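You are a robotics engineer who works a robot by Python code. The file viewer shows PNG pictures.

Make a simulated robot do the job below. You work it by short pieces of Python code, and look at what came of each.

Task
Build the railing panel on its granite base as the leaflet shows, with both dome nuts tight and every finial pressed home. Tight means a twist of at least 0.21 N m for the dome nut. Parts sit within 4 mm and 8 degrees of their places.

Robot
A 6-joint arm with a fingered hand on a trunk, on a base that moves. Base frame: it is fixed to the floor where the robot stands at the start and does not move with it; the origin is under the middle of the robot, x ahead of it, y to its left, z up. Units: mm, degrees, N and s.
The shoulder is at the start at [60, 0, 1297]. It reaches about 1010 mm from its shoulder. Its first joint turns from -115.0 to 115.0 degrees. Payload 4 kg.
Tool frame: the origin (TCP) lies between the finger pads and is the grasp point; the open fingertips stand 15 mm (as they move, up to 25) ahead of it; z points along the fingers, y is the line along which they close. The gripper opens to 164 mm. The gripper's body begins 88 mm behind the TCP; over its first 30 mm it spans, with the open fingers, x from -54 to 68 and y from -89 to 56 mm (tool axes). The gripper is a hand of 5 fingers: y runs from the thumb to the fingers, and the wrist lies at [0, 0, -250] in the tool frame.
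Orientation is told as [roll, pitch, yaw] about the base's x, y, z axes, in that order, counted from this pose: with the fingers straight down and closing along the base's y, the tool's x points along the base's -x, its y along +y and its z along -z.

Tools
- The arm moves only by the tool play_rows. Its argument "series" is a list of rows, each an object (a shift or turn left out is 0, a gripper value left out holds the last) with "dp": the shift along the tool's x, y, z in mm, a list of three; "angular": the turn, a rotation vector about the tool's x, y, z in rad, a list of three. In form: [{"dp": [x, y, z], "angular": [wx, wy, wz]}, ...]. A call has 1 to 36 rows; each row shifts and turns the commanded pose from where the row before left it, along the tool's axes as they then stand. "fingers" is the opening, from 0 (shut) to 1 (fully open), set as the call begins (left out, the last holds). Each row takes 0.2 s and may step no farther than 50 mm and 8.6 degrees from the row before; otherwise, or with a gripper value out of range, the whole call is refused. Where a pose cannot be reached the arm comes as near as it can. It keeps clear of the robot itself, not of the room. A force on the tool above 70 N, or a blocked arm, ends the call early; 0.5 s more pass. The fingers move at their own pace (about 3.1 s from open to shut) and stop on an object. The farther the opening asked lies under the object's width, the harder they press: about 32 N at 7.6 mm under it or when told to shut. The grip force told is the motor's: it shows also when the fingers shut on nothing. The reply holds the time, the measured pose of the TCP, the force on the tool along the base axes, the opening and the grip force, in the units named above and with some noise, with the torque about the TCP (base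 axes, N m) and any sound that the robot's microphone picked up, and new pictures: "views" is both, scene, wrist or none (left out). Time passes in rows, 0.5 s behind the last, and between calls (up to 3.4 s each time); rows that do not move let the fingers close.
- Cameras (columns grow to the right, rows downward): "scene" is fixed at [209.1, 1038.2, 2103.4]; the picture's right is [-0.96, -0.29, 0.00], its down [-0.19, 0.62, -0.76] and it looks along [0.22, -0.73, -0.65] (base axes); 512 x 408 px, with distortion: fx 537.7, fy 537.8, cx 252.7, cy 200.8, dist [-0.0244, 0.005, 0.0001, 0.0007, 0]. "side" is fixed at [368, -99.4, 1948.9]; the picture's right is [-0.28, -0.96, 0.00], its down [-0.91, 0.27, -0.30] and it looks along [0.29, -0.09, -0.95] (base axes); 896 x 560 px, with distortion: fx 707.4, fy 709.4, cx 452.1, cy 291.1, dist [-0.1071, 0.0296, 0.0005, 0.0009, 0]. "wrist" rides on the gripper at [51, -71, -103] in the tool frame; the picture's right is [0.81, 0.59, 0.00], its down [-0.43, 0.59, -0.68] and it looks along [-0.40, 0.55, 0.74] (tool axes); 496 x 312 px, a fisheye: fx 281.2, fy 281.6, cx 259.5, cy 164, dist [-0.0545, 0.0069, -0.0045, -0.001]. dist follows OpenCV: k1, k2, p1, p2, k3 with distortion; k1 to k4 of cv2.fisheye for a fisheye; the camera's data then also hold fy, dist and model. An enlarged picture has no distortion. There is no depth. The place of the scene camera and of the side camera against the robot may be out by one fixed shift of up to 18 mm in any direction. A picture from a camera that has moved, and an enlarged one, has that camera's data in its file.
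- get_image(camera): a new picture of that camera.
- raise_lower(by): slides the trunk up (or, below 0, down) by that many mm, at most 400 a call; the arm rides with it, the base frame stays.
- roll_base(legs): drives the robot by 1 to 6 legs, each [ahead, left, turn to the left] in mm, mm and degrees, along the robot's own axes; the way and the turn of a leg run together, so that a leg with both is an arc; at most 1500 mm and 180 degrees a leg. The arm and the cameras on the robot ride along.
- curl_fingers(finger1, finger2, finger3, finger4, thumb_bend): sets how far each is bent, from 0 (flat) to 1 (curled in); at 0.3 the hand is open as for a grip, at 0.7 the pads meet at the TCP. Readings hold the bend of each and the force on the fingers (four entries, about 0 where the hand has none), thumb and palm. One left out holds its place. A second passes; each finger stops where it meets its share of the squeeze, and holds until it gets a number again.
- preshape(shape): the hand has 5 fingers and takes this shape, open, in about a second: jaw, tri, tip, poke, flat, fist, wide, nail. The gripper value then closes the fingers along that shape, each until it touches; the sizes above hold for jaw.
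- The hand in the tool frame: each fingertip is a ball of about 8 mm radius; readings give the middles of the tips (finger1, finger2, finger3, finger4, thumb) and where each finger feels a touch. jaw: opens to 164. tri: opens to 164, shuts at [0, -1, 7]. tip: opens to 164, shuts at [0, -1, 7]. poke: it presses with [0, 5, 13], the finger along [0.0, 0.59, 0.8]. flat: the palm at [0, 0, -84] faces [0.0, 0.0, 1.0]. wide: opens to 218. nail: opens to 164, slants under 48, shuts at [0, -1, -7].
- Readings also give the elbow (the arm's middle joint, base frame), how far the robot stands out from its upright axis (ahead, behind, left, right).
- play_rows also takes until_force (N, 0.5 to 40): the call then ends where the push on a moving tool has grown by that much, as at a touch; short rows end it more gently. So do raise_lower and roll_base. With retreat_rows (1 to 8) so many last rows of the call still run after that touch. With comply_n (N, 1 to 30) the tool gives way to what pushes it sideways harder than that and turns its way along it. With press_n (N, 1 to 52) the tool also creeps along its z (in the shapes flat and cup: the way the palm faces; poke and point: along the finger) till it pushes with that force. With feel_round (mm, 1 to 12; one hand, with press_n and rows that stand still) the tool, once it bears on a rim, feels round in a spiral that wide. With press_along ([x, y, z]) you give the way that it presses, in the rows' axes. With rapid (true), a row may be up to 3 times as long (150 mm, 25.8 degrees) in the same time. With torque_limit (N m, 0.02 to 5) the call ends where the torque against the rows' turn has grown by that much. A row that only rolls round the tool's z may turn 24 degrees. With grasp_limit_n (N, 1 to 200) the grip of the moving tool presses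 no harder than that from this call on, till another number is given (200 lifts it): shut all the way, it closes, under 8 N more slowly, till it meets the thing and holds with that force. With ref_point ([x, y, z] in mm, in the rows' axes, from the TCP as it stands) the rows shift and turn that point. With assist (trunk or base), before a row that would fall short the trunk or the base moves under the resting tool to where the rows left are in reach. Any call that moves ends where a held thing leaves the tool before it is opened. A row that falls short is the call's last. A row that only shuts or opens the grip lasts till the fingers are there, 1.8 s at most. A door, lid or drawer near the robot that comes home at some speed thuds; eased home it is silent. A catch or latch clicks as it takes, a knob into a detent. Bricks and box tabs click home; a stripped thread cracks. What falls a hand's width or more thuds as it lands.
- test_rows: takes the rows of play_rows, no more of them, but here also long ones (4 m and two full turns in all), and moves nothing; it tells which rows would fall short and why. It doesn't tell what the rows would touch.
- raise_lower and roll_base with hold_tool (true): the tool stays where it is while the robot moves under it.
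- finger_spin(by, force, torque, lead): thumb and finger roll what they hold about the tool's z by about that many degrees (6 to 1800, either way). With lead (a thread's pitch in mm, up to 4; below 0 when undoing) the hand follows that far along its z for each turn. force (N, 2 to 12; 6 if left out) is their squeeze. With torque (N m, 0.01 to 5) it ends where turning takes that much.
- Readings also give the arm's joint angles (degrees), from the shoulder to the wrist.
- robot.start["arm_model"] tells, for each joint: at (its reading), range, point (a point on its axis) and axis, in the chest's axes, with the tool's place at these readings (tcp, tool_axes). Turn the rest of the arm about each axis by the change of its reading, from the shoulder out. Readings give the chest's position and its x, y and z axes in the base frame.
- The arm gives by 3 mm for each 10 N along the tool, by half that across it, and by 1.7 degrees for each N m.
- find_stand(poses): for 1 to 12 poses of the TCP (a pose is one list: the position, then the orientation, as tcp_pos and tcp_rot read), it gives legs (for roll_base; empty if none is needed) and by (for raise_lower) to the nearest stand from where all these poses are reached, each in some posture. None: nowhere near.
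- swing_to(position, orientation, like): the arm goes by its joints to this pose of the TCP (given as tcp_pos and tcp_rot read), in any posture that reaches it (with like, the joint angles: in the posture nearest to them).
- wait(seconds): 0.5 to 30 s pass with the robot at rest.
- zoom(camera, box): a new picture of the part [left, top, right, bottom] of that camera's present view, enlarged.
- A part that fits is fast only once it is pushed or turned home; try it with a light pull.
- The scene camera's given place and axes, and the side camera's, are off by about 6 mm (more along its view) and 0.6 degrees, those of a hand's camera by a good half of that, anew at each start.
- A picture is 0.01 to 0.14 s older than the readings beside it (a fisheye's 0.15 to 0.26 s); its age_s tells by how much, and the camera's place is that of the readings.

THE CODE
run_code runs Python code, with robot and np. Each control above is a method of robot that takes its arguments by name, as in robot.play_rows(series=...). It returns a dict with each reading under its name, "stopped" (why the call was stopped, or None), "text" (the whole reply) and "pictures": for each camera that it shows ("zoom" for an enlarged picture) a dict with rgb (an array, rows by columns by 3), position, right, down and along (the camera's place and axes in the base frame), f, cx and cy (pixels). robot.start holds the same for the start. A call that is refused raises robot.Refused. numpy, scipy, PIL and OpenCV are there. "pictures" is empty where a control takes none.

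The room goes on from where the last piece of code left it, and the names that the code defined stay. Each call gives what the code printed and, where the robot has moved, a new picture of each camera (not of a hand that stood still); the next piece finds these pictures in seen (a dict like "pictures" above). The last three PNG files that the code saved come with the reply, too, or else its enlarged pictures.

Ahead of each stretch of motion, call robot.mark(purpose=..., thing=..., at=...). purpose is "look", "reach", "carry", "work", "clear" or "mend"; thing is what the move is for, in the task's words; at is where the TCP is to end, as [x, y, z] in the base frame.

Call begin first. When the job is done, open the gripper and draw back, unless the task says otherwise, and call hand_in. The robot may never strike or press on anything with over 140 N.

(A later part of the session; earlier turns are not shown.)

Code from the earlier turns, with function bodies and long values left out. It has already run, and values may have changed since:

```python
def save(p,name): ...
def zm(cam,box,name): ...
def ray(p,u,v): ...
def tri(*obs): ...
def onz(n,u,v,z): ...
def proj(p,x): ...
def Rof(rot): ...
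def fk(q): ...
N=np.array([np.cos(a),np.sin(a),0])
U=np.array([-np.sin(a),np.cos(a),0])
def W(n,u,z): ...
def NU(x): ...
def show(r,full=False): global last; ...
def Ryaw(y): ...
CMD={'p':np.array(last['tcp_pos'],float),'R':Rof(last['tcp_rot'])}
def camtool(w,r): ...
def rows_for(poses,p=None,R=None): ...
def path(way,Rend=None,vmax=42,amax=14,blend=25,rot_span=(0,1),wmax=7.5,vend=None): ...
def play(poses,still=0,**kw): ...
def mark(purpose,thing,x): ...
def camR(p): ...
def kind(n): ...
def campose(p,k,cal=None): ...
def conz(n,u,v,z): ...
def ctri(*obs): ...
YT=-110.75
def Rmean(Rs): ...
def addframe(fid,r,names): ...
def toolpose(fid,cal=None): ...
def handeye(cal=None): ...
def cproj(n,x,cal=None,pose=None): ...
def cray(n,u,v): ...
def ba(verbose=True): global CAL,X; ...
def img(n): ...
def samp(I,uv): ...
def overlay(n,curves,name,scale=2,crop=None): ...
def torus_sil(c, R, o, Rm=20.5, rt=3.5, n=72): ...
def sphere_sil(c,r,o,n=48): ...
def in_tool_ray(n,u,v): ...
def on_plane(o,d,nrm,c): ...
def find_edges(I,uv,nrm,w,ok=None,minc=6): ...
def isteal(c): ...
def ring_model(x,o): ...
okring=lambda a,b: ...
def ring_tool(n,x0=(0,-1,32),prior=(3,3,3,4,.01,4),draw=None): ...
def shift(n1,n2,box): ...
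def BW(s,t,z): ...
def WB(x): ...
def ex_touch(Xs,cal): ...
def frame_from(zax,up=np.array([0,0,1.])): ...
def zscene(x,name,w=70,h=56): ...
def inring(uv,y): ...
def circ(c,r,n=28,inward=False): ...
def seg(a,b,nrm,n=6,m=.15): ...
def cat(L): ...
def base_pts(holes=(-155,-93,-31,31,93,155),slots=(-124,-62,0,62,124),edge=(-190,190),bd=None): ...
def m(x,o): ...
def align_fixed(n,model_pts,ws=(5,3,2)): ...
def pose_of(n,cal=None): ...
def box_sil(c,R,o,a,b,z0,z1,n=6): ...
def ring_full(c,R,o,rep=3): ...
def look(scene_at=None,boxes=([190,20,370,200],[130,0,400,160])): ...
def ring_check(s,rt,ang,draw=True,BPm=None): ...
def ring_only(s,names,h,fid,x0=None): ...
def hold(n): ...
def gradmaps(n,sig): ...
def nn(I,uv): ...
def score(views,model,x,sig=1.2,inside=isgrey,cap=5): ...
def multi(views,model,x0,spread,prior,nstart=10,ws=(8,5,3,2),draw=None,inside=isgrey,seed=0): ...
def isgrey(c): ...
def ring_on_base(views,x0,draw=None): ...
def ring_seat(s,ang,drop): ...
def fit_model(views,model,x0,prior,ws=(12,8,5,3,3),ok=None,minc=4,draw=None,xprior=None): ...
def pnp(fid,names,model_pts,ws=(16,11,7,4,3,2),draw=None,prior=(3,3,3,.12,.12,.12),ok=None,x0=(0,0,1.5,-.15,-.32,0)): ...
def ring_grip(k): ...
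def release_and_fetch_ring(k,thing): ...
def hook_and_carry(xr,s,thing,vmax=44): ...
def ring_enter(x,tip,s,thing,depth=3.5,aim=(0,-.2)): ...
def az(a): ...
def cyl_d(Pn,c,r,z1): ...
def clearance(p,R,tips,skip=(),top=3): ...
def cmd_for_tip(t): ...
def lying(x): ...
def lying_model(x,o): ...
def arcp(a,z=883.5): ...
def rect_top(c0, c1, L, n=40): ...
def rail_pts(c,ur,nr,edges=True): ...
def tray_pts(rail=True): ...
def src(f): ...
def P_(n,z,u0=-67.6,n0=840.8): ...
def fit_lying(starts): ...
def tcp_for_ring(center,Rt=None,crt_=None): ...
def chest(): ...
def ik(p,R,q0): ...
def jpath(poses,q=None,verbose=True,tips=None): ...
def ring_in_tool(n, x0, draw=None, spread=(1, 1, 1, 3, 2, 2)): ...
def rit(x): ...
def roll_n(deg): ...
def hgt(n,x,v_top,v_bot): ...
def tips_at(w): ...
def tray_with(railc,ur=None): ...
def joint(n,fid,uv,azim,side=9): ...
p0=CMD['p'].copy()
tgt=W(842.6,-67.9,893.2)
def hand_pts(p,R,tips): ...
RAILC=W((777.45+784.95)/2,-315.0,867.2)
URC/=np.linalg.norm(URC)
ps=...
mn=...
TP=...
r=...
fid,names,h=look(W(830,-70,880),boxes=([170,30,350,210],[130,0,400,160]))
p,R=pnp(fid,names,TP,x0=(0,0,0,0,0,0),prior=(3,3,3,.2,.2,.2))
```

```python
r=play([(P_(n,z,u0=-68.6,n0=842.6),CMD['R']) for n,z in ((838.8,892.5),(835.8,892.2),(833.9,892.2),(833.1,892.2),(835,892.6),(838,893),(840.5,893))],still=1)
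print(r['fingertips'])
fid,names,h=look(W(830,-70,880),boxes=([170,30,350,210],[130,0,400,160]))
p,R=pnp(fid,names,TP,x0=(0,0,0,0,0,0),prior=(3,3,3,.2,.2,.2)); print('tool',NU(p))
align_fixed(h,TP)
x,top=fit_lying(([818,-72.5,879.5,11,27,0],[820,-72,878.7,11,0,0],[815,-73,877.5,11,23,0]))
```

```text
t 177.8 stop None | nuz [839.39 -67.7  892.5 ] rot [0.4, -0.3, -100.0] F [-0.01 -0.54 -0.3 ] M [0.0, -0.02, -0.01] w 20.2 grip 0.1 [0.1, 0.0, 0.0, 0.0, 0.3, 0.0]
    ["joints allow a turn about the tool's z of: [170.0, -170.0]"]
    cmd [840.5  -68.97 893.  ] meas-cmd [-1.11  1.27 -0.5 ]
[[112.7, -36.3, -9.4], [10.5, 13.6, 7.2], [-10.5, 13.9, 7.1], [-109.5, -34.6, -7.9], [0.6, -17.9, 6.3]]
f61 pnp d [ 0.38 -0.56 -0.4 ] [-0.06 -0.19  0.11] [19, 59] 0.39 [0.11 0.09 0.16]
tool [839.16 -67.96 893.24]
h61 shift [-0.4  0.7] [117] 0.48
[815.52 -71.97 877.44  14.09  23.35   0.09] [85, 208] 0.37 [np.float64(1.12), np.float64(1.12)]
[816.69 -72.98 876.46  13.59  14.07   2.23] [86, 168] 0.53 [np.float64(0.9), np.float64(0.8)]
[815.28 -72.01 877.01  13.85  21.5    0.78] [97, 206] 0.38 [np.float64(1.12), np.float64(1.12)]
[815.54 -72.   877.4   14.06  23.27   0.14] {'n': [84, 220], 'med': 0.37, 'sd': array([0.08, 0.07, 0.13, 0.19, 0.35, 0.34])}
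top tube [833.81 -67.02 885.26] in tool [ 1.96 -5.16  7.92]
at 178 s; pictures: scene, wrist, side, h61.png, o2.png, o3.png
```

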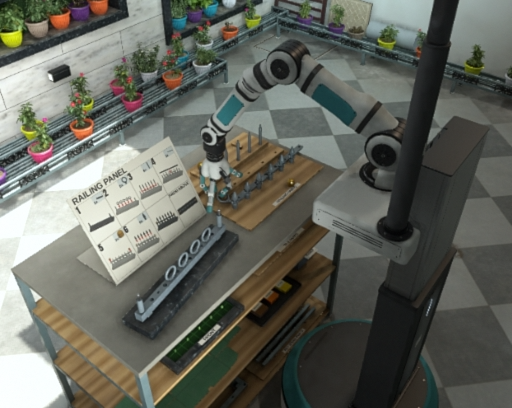

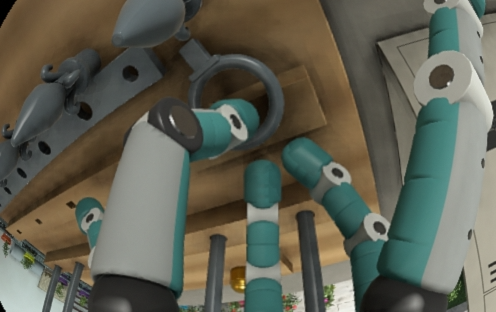

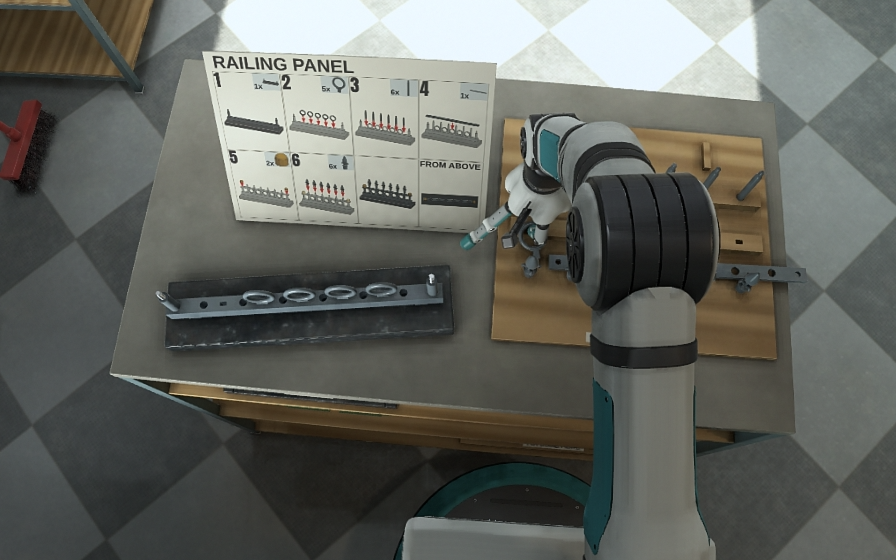

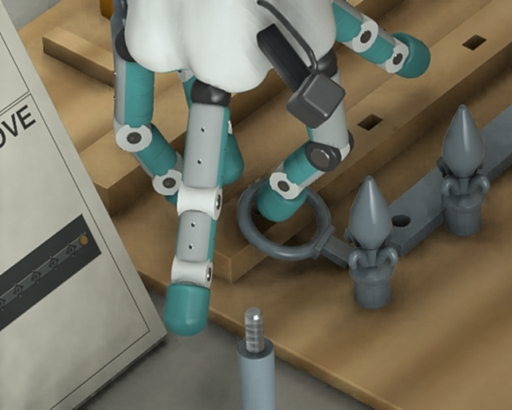

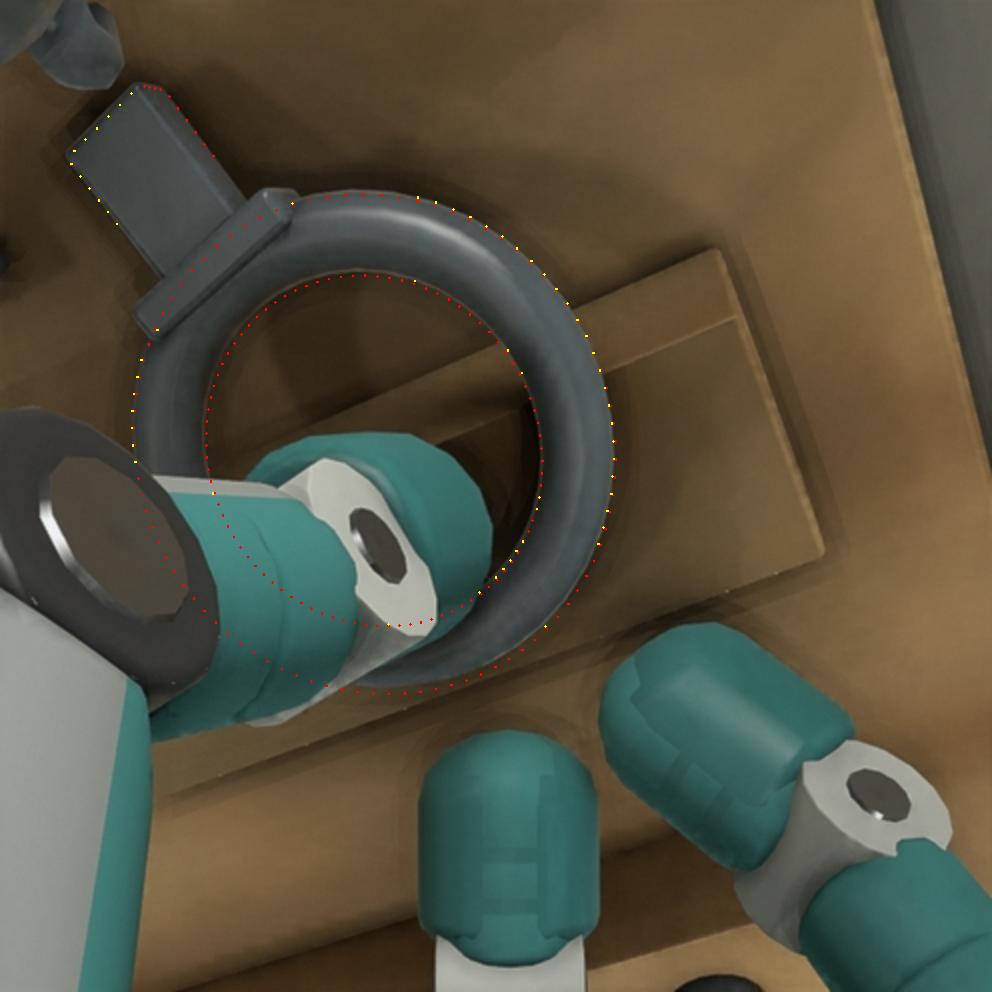

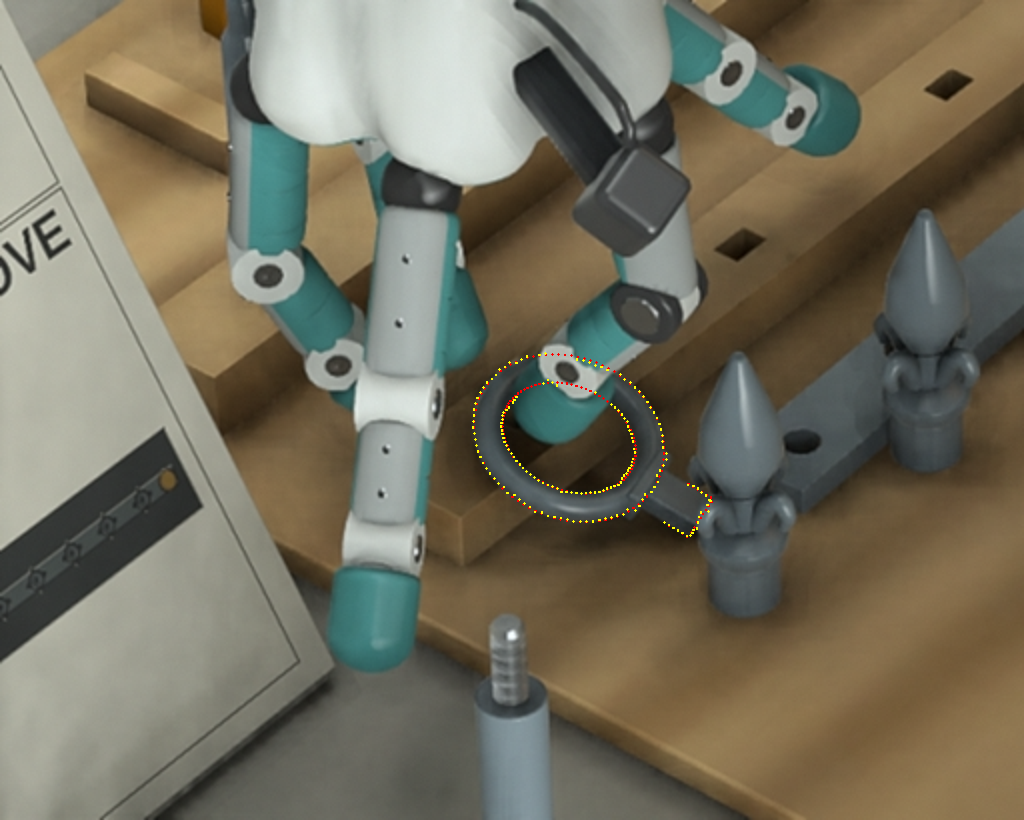

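```python
mark('mend','fallen ring',P_(845.5,891.2))
r=play([(P_(n,z,u0=-68.4,n0=842.6),CMD['R']) for n,z in ((841.5,892.2),(843.5,891.6),(845.6,891.3),(847.0,891.2),(847.2,891.2),(845.6,891.2),(844.8,891.2))],still=1)
print(r['fingertips'])
fid,names,h=look(W(830,-70,880),boxes=([170,30,350,210],[130,0,400,160]))
p,R=pnp(fid,names,TP,x0=(0,0,0,0,0,0),prior=(3,3,3,.2,.2,.2)); print('tool',NU(p))
align_fixed(h,TP)
x,top=fit_lying(([819,-71.5,879.3,12,26,0],[820,-71.5,878.9,12,12,0],[822,-71,878.7,12,0,0]))
```

```text
t 179.6 stop None | nuz [844.38 -68.17 890.  ] rot [0.4, -0.3, -100.0] F [-0.29  0.21 -0.8 ] M [0.0, -0.03, 0.02] w 20.2 grip 0.0 [0.0, 0.0, 0.1, 0.0, 0.3, 0.0]
    ["joints allow a turn about the tool's z of: [170.0, -170.0]"]
    cmd [844.8  -68.01 891.2 ] meas-cmd [-0.42 -0.16 -1.2 ]
[[112.7, -36.3, -9.4], [10.5, 13.6, 7.2], [-10.5, 13.9, 7.1], [-109.5, -34.6, -7.9], [0.6, -17.9, 6.3]]
f62 pnp d [-0.29  0.46  0.35] [-0.05 -0.22  0.04] [18, 48] 0.45 [0.11 0.1  0.17]
tool [843.5  -66.95 890.89]
h62 shift [-0.38  0.69] [119] 0.45
[819.28 -71.79 878.55  15.12  12.7   -0.07] [127, 202] 0.37 [np.float64(1.19), np.float64(1.19)]
[819.27 -71.79 878.54  15.16  12.76  -0.06] [130, 203] 0.37 [np.float64(1.19), np.float64(1.19)]
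[819.44 -71.85 878.21  15.73  13.56   0.55] [124, 198] 0.41 [np.float64(1.21), np.float64(1.2)]
[819.27 -71.79 878.55  15.17  12.8   -0.09] {'n': [130, 210], 'med': 0.39, 'sd': array([0.04, 0.04, 0.08, 0.16, 0.25, 0.32])}
top tube [838.57 -66.43 882.92] in tool [ 1.47 -4.83  7.91]
at 180 s; pictures: scene, wrist, side, h62.png, o2.png, o3.png
```

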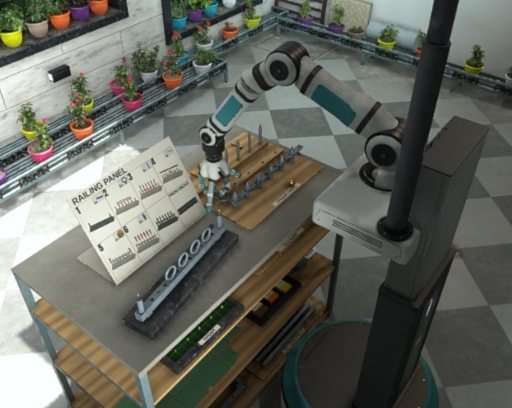

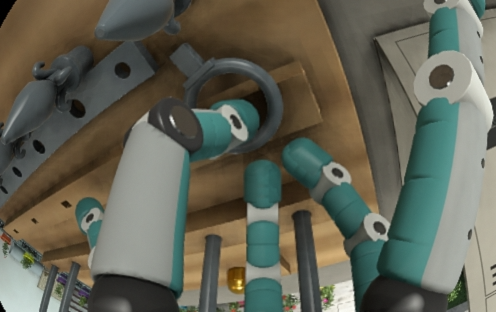

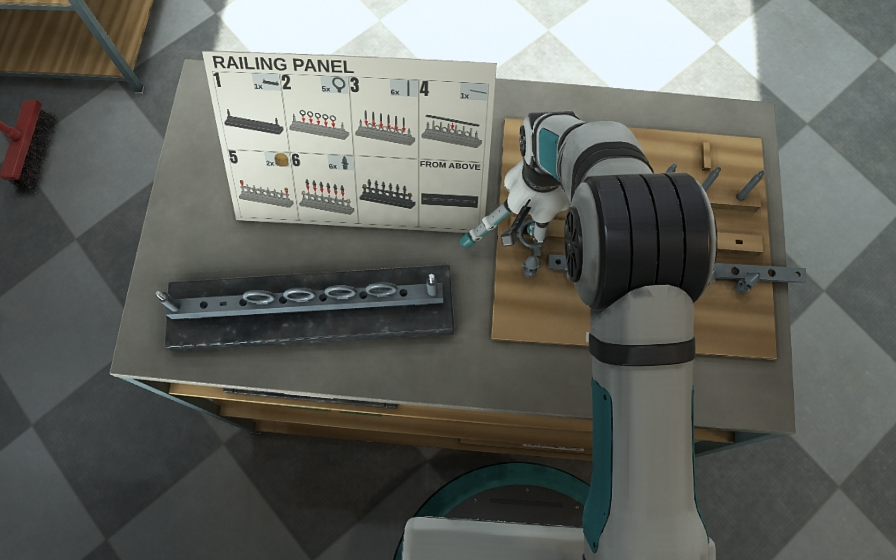

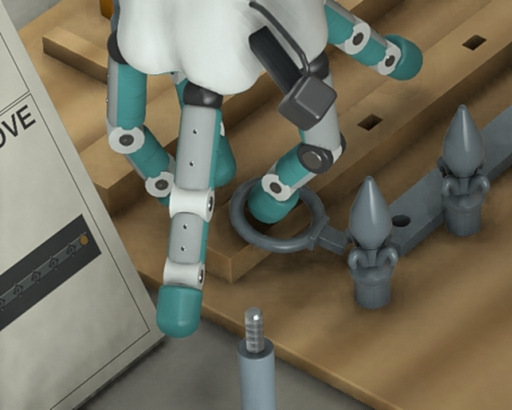

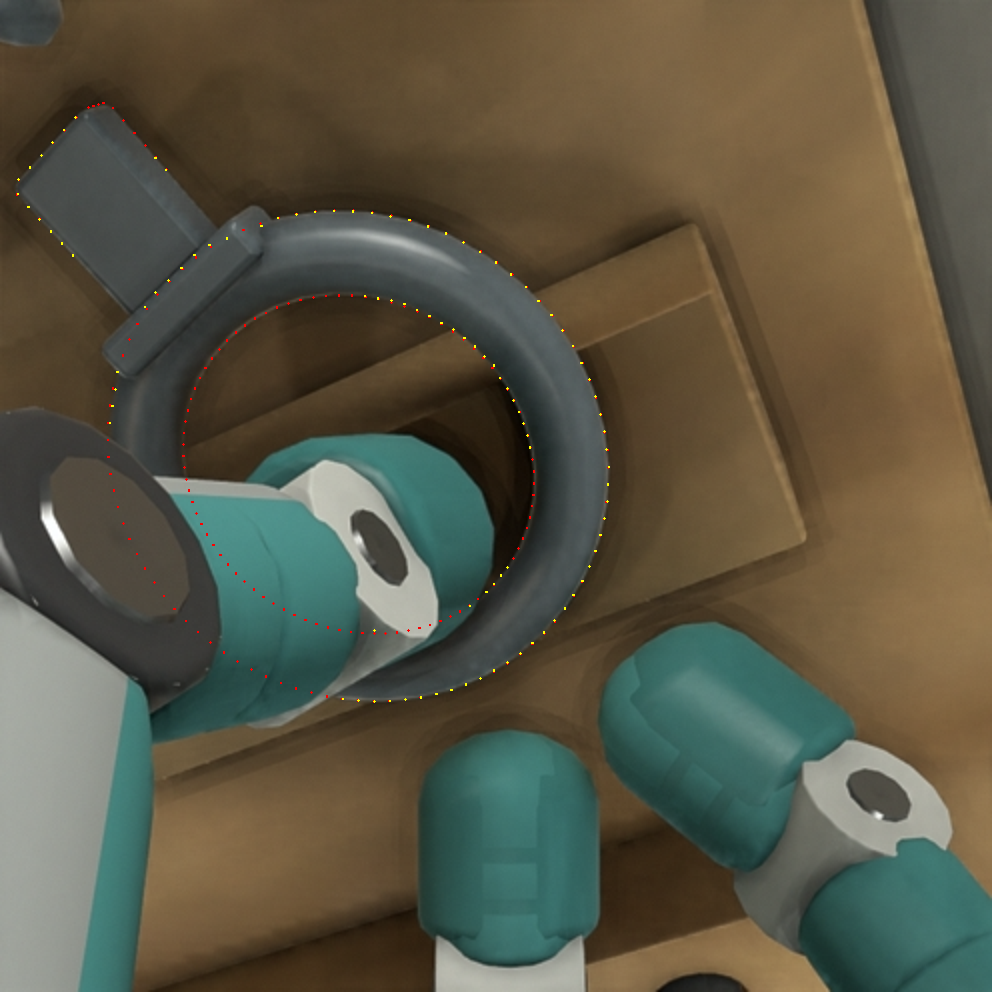

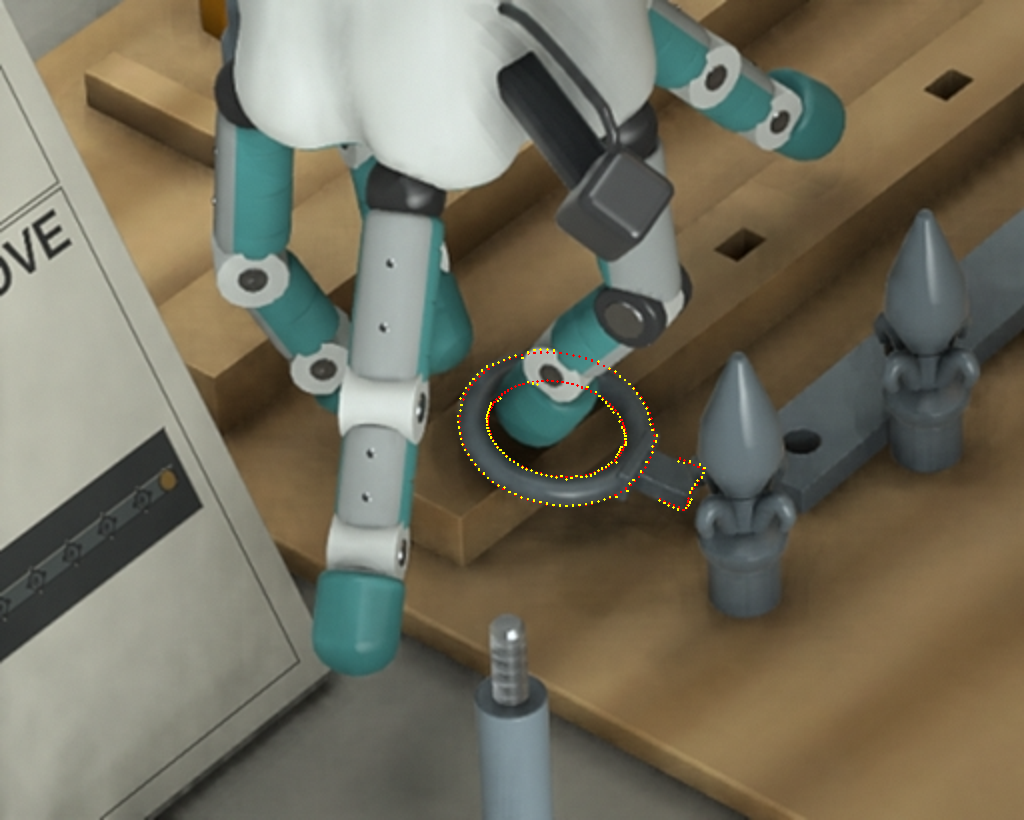

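```python
r=play([(CMD['p']-1.9*az(12)+[0,0,-.6],CMD['R'])],still=1)
print(r['fingertips'])
fid,names,h=look(W(830,-70,880),boxes=([170,30,350,210],[130,0,400,160]))
p,R=pnp(fid,names,TP,x0=(0,0,0,0,0,0),prior=(3,3,3,.2,.2,.2)); print('tool',NU(p))
align_fixed(h,TP)
x,top=fit_lying(([818,-72,879.1,15,25,0],[819,-72,878.6,15,13,0]))
```

```text
t 180.2 stop None | nuz [841.06 -67.6  890.5 ] rot [0.4, -0.2, -100.0] F [ 0.52 -0.23  2.4 ] M [0.03, 0.03, -0.02] w 20.1 grip 0.0 [0.0, 0.1, 0.1, 0.0, 2.4, 0.0]
    ['touch: [-, -, -, -, [1.7, -17.0, 14.6]]', "joints allow a turn about the tool's z of: [170.0, -170.0]"]
    cmd [842.94 -68.41 890.6 ] meas-cmd [-1.88  0.81 -0.1 ]
[[112.7, -36.3, -9.4], [10.5, 13.6, 7.2], [-10.5, 13.9, 7.1], [-109.5, -34.6, -7.9], [1.0, -16.9, 6.3]]
f63 pnp d [ 0.43 -0.14 -0.77] [-0.04 -0.17  0.07] [18, 52] 0.41 [0.1  0.1  0.15]
tool [841.64 -67.37 890.39]
h63 shift [-0.4   0.68] [120] 0.47
[818.91 -71.75 878.51  14.81  19.08   0.78] [121, 202] 0.33 [np.float64(1.23), np.float64(1.23)]
[818.89 -71.76 878.55  15.43  19.39   0.58] [120, 207] 0.37 [np.float64(1.21), np.float64(1.21)]
[818.91 -71.75 878.5   14.79  19.03   0.78] {'n': [117, 208], 'med': 0.33, 'sd': array([0.05, 0.04, 0.09, 0.17, 0.27, 0.33])}
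top tube [837.64 -66.56 885.04] in tool [ 1.56 -3.84  5.31]
at 180 s; pictures: scene, wrist, side, h63.png, o2.png, o3.png
```

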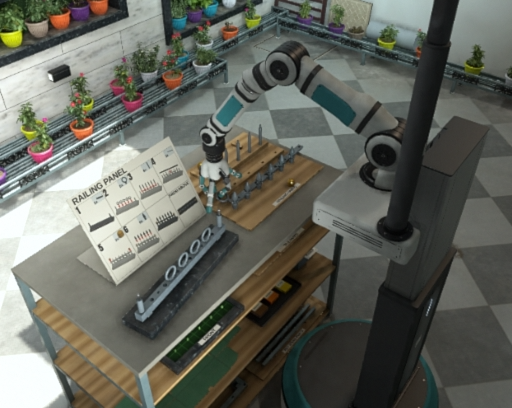

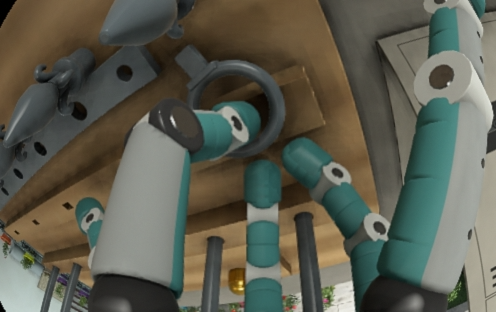

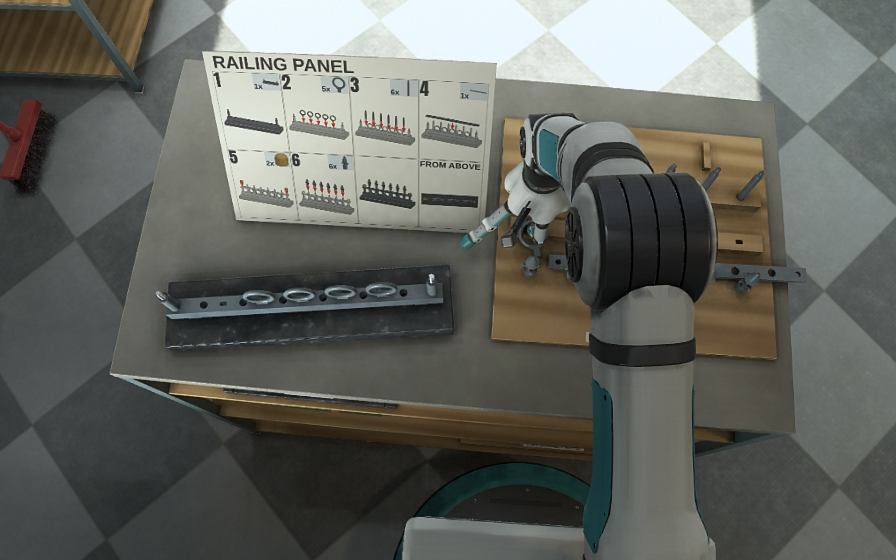

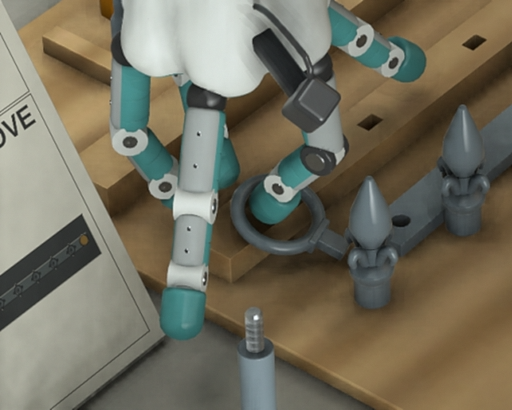

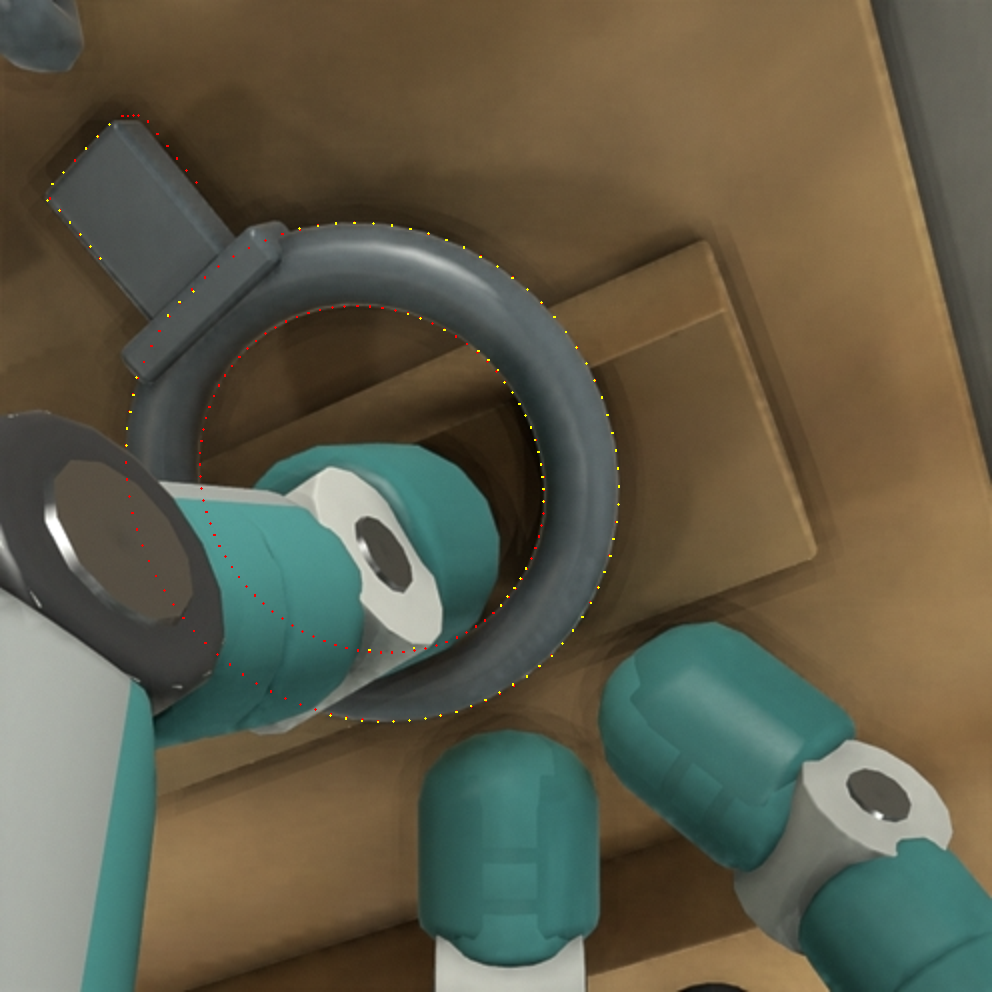

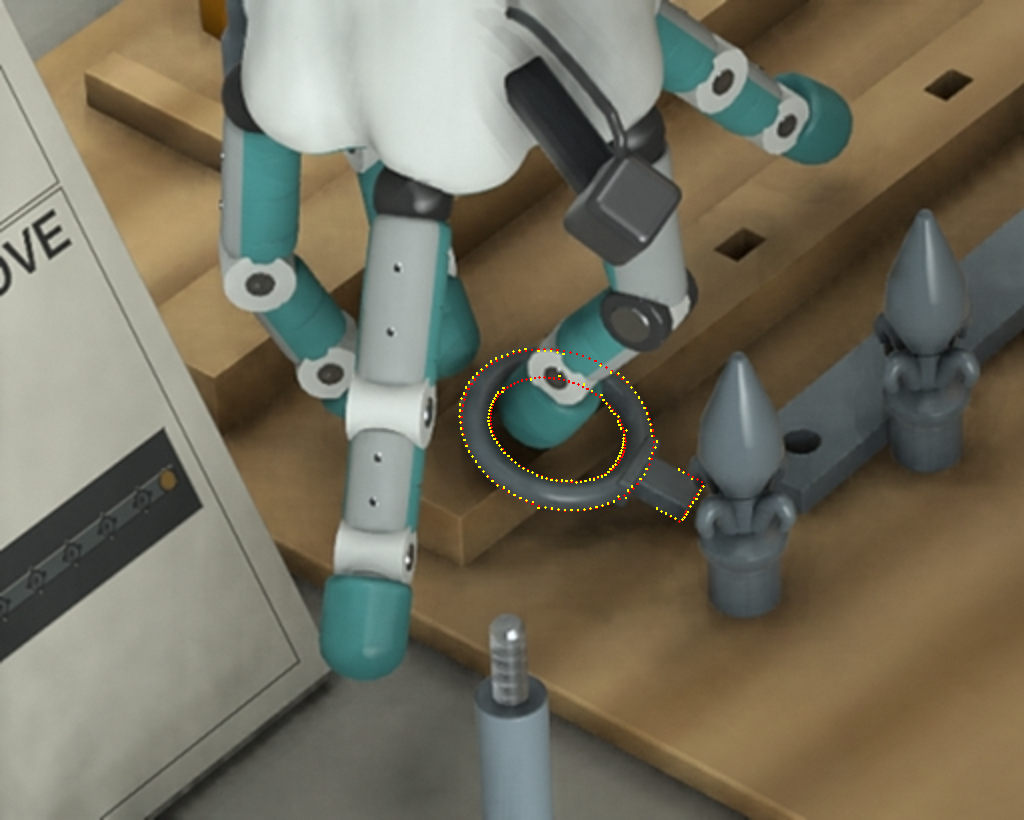

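```python
r=play([(CMD['p']-0.7*az(12)+[0,0,.8],CMD['R'])],still=1)
print(r['fingertips'])
fid,names,h=look(W(830,-70,880),boxes=([170,30,350,210],[130,0,400,160]))
p,R=pnp(fid,names,TP,x0=(0,0,0,0,0,0),prior=(3,3,3,.2,.2,.2)); print('tool',NU(p))
align_fixed(h,TP)
x,top=fit_lying(([818,-72,879.1,15,25,0],[819,-72,878.6,15,19,0]))
```

```text
t 181.0 stop None | nuz [841.91 -68.14 890.4 ] rot [0.4, -0.2, -100.0] F [0.25 0.2  2.7 ] M [-0.01, -0.01, 0.01] w 19.5 grip 0.1 [0.1, 0.1, 0.0, 0.1, 1.6, 0.0]
    ['touch: [-, -, -, -, [2.0, -18.3, 15.1]]', "joints allow a turn about the tool's z of: [170.0, -170.0]"]
    cmd [842.26 -68.55 891.4 ] meas-cmd [-0.35  0.41 -1.  ]
[[112.2, -37.6, -10.0], [10.5, 13.6, 7.2], [-10.5, 13.9, 7.1], [-109.5, -34.6, -7.9], [1.0, -16.9, 6.3]]
f64 pnp d [-0.25 -0.12 -0.95] [-0.04 -0.15  0.13] [17, 56] 0.42 [0.11 0.1  0.17]
tool [840.79 -67.63 890.7 ]
h64 shift [-0.41  0.67] [114] 0.45
[818.24 -71.78 878.39  18.17  28.13   0.43] [123, 177] 0.29 [np.float64(1.13), np.float64(1.11)]
[818.24 -71.77 878.41  18.89  27.86   0.43] [121, 169] 0.29 [np.float64(1.12), np.float64(1.05)]
[818.24 -71.78 878.39  18.17  28.11   0.44] {'n': [123, 182], 'med': 0.3, 'sd': array([0.06, 0.04, 0.1 , 0.16, 0.3 , 0.32])}
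top tube [835.41 -65.42 887.61] in tool [ 3.19 -4.9   3.03]
at 181 s; pictures: scene, wrist, side, h64.png, o2.png, o3.png
```

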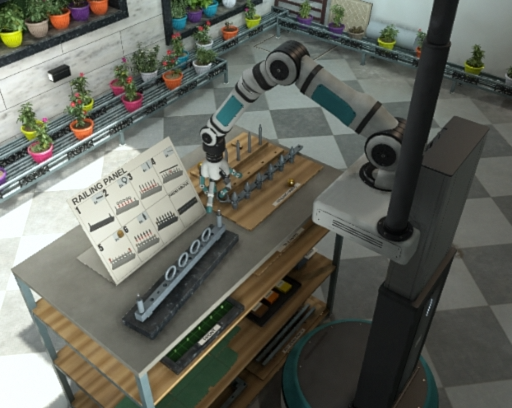

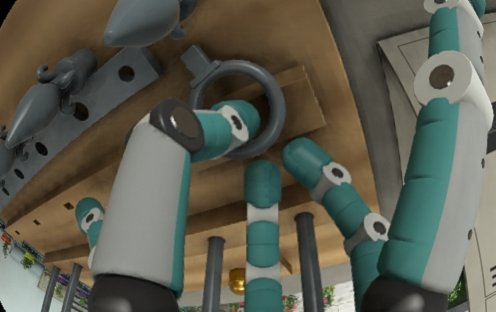

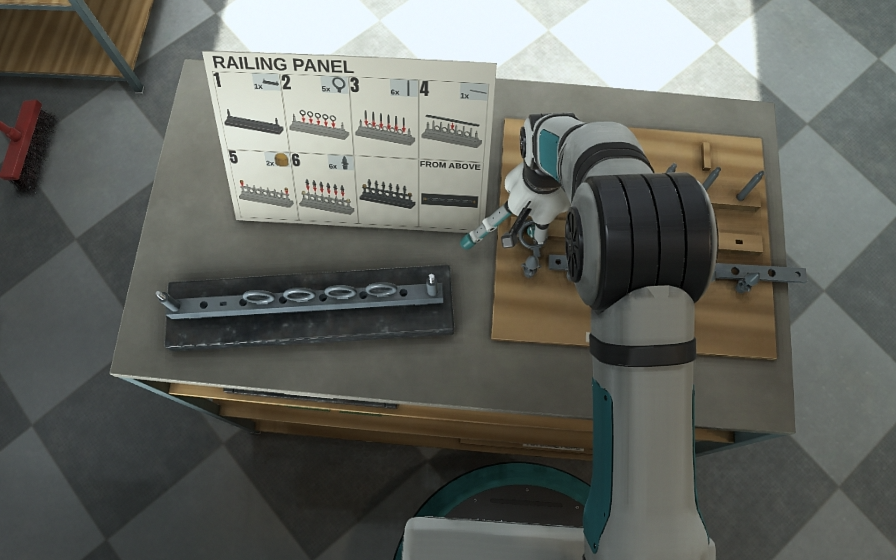

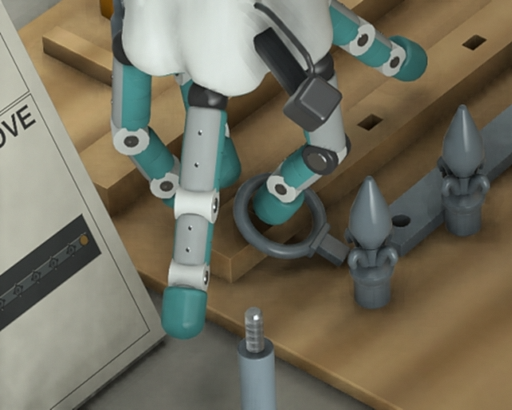

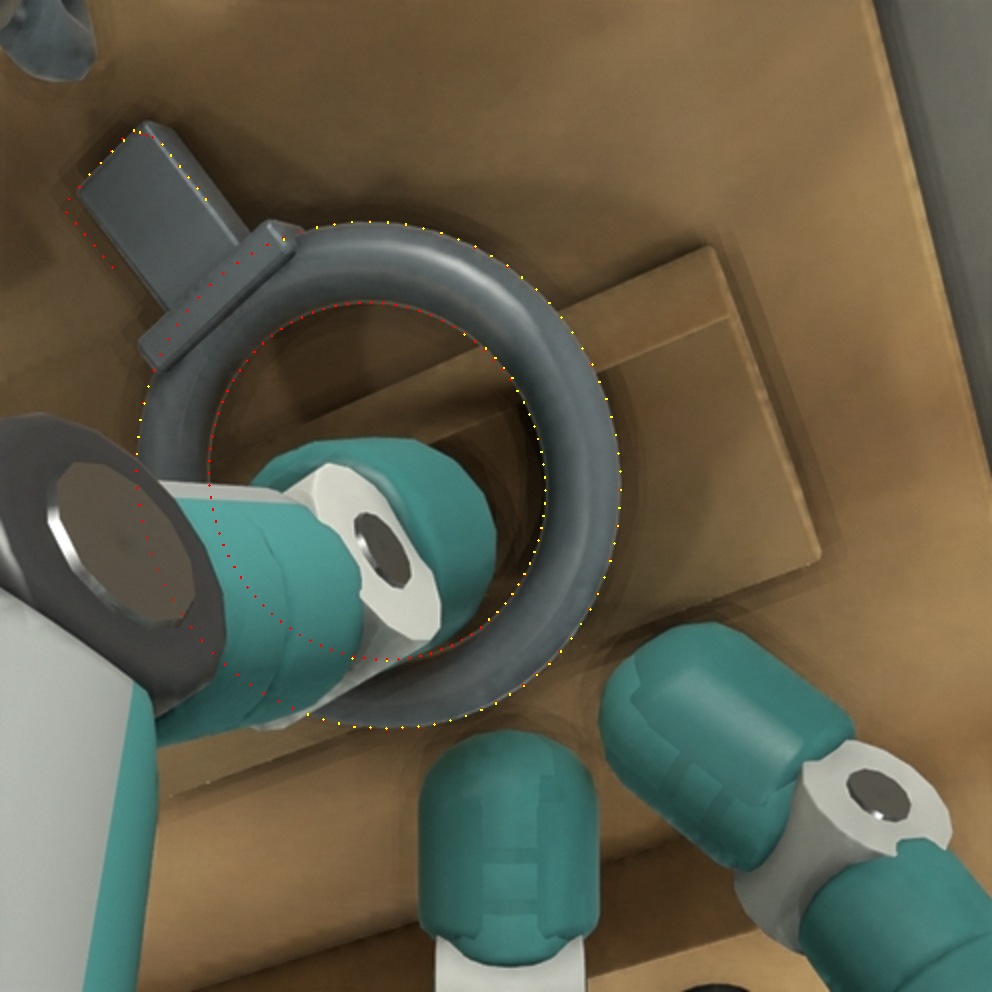

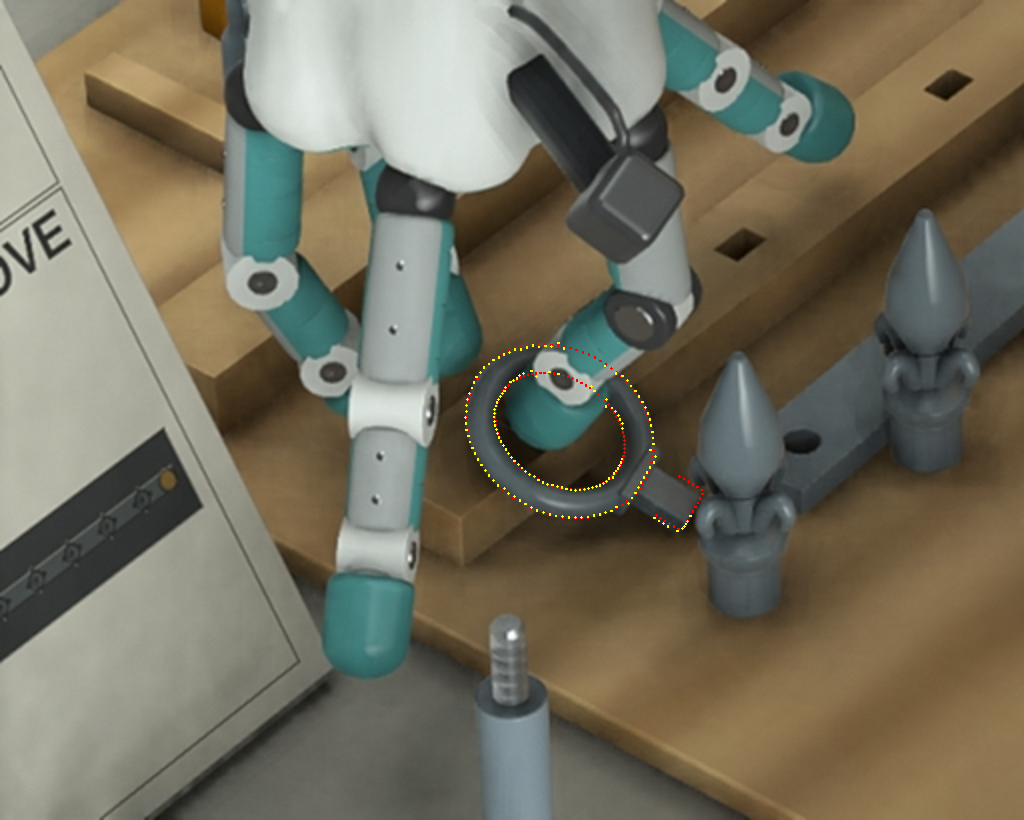

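```python
p0=CMD['p'].copy()
r=play(hold(3)+[(p0-1.3*az(12)+[0,0,.2],CMD['R'])],still=1,fingers=14.8/164,grasp_limit_n=5)
print(r['fingertips'])
fid,names,h=look(W(830,-70,880),boxes=([170,30,350,210],[130,0,400,160]))
p,R=pnp(fid,names,TP,x0=(0,0,0,0,0,0),prior=(3,3,3,.2,.2,.2)); print('tool',NU(p))
align_fixed(h,TP)
x,top=fit_lying(([819.5,-71.5,879.5,15,27,0],[820.5,-71.5,879.2,15,20,0]))
```

```text
t 183.3 stop None | nuz [840.23 -69.09 891.1 ] rot [0.4, -0.2, -100.0] F [-0.08 -0.35  1.6 ] M [0.01, 0.02, 0.02] w 14.8 grip 0.1 [0.1, 0.1, 0.0, 0.0, 1.4, 0.0]
    ['touch: [-, -, -, -, [2.2, -15.6, 15.0]]', "joints allow a turn about the tool's z of: [170.0, -170.0]"]
    cmd [840.99 -68.82 891.6 ] meas-cmd [-0.75 -0.27 -0.5 ]
[[110.1, -35.4, -8.1], [9.0, 11.3, 6.0], [-9.0, 12.5, 6.8], [-109.3, -34.4, -7.8], [-0.4, -15.2, 6.3]]
f65 pnp d [ 0.    0.33 -0.91] [-0.04 -0.1   0.12] [17, 58] 0.42 [0.1  0.09 0.17]
tool [839.54 -68.22 890.67]
h65 shift [-0.31  0.65] [127] 0.51
[819.37 -71.06 879.13  12.89  28.37   1.08] [122, 210] 0.36 [np.float64(1.26), np.float64(1.21)]
[819.37 -71.06 879.13  12.89  28.37   1.08] [122, 210] 0.36 [np.float64(1.26), np.float64(1.21)]
[819.36 -71.06 879.14  12.87  28.42   0.99] {'n': [121, 210], 'med': 0.36, 'sd': array([0.07, 0.04, 0.1 , 0.16, 0.3 , 0.34])}
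top tube [836.91 -66.58 888.73] in tool [ 2.11 -2.29  1.91]
at 183 s; pictures: scene, wrist, side, h65.png, o2.png, o3.png
```

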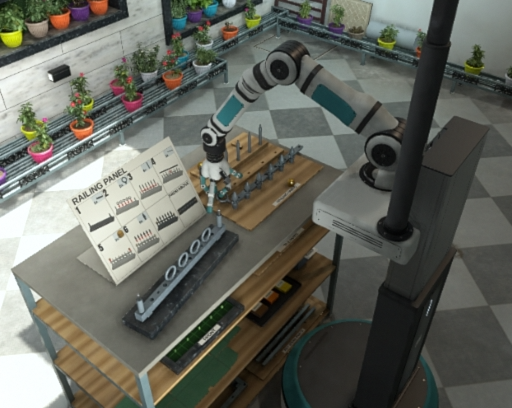

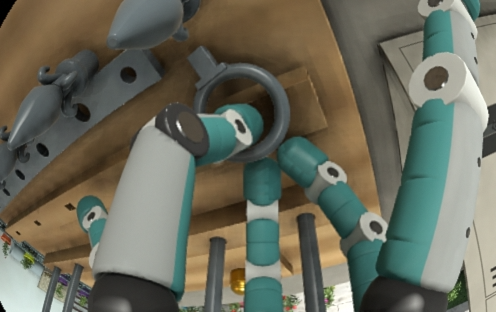

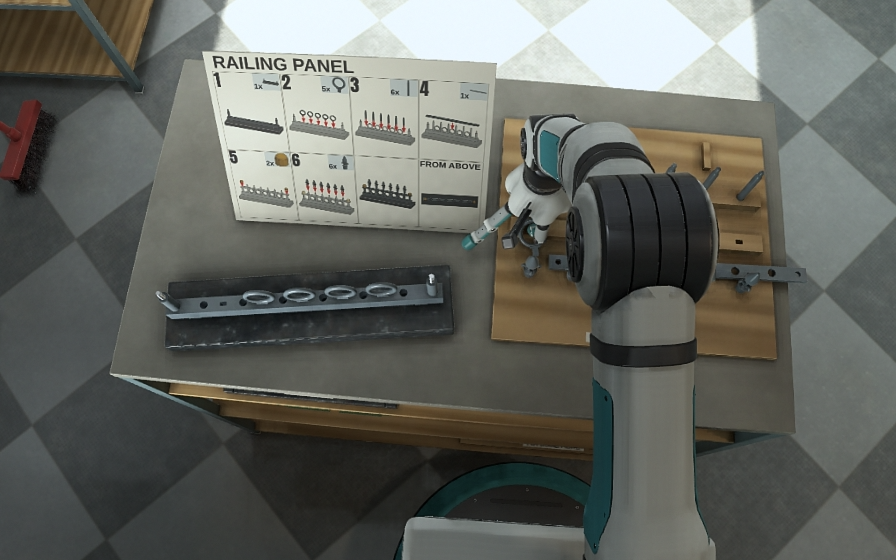

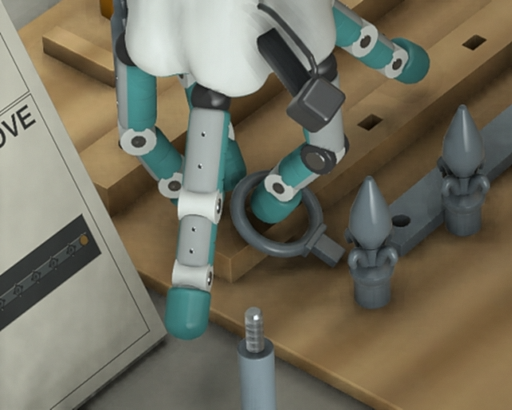

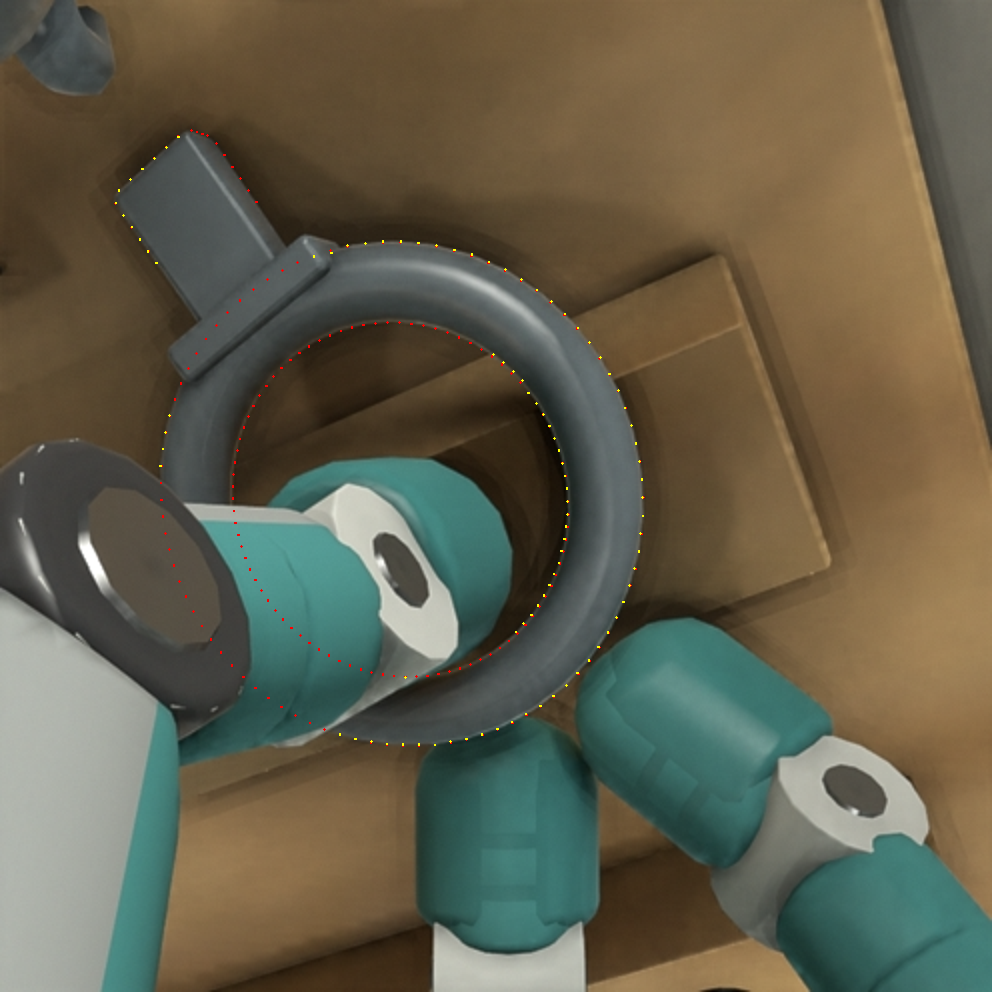

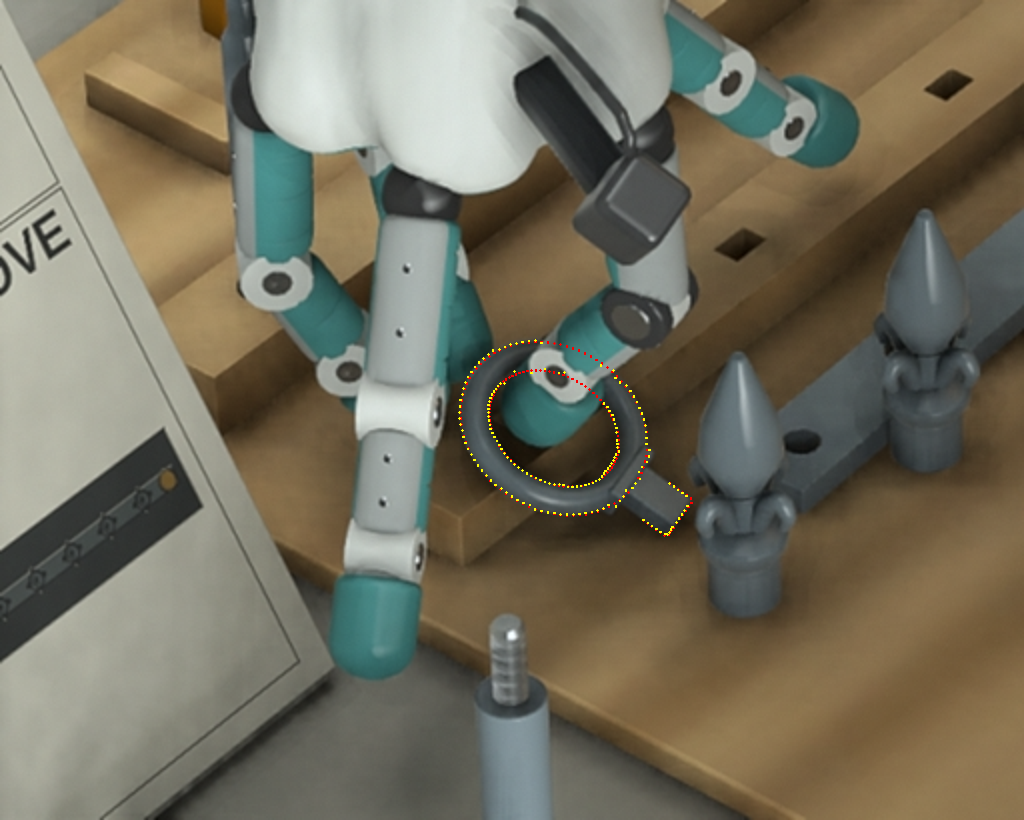

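```python
p0=CMD['p'].copy()
r=play([(p0-0.8*az(12),CMD['R']),(p0-1.6*az(12)+0.5*U,CMD['R'])],still=3,fingers=0.0,grasp_limit_n=5)
print(r['fingertips'])
fid,names,h=look(W(830,-70,880),boxes=([170,30,350,210],[130,0,400,160]))
p,R=pnp(fid,names,TP,x0=(0,0,0,0,0,0),prior=(3,3,3,.2,.2,.2)); print('tool',NU(p))
align_fixed(h,TP)
x,top=fit_lying(([821.5,-71,880,13,27,0],[822,-71,881.5,13,33,0]))
```

```text
t 185.2 stop None | nuz [838.38 -68.72 891.7 ] rot [0.4, -0.2, -100.0] F [0.87 0.54 2.6 ] M [0.0, -0.02, -0.01] w 0.1 grip 5.0 [0.1, 0.0, 0.0, 0.0, 0.0, 0.1]
    ['mean force: [0.8, -0.58, 2.36]', "joints allow a turn about the tool's z of: [170.0, -170.0]"]
    cmd [839.42 -68.66 891.6 ] meas-cmd [-1.04 -0.06  0.1 ]
[[98.0, -31.8, 1.1], [6.9, 6.5, 6.9], [-6.4, 6.1, 6.6], [-98.4, -31.9, 0.4], [0.0, -5.3, 5.8]]
f66 pnp d [ 0.42  0.91 -0.57] [-0.04 -0.18  0.14] [18, 61] 0.4 [0.1  0.1  0.17]
tool [838.25 -67.48 891.17]
h66 shift [-0.42  0.68] [122] 0.44
[824.55 -71.33 882.57   9.45  16.6    3.59] [96, 165] 0.49 [np.float64(0.99), np.float64(0.98)]
[825.02 -71.46 883.72  14.93  35.47   0.86] [131, 208] 0.47 [np.float64(1.29), np.float64(1.29)]
[825.04 -71.44 883.73  14.88  35.31   0.79] {'n': [125, 212], 'med': 0.45, 'sd': array([0.08, 0.05, 0.11, 0.17, 0.32, 0.35])}
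top tube [841.19 -66.26 895.25] in tool [ 0.62  3.16 -4.05]
at 185 s; pictures: scene, wrist, side, h66.png, o2.png, o3.png
```

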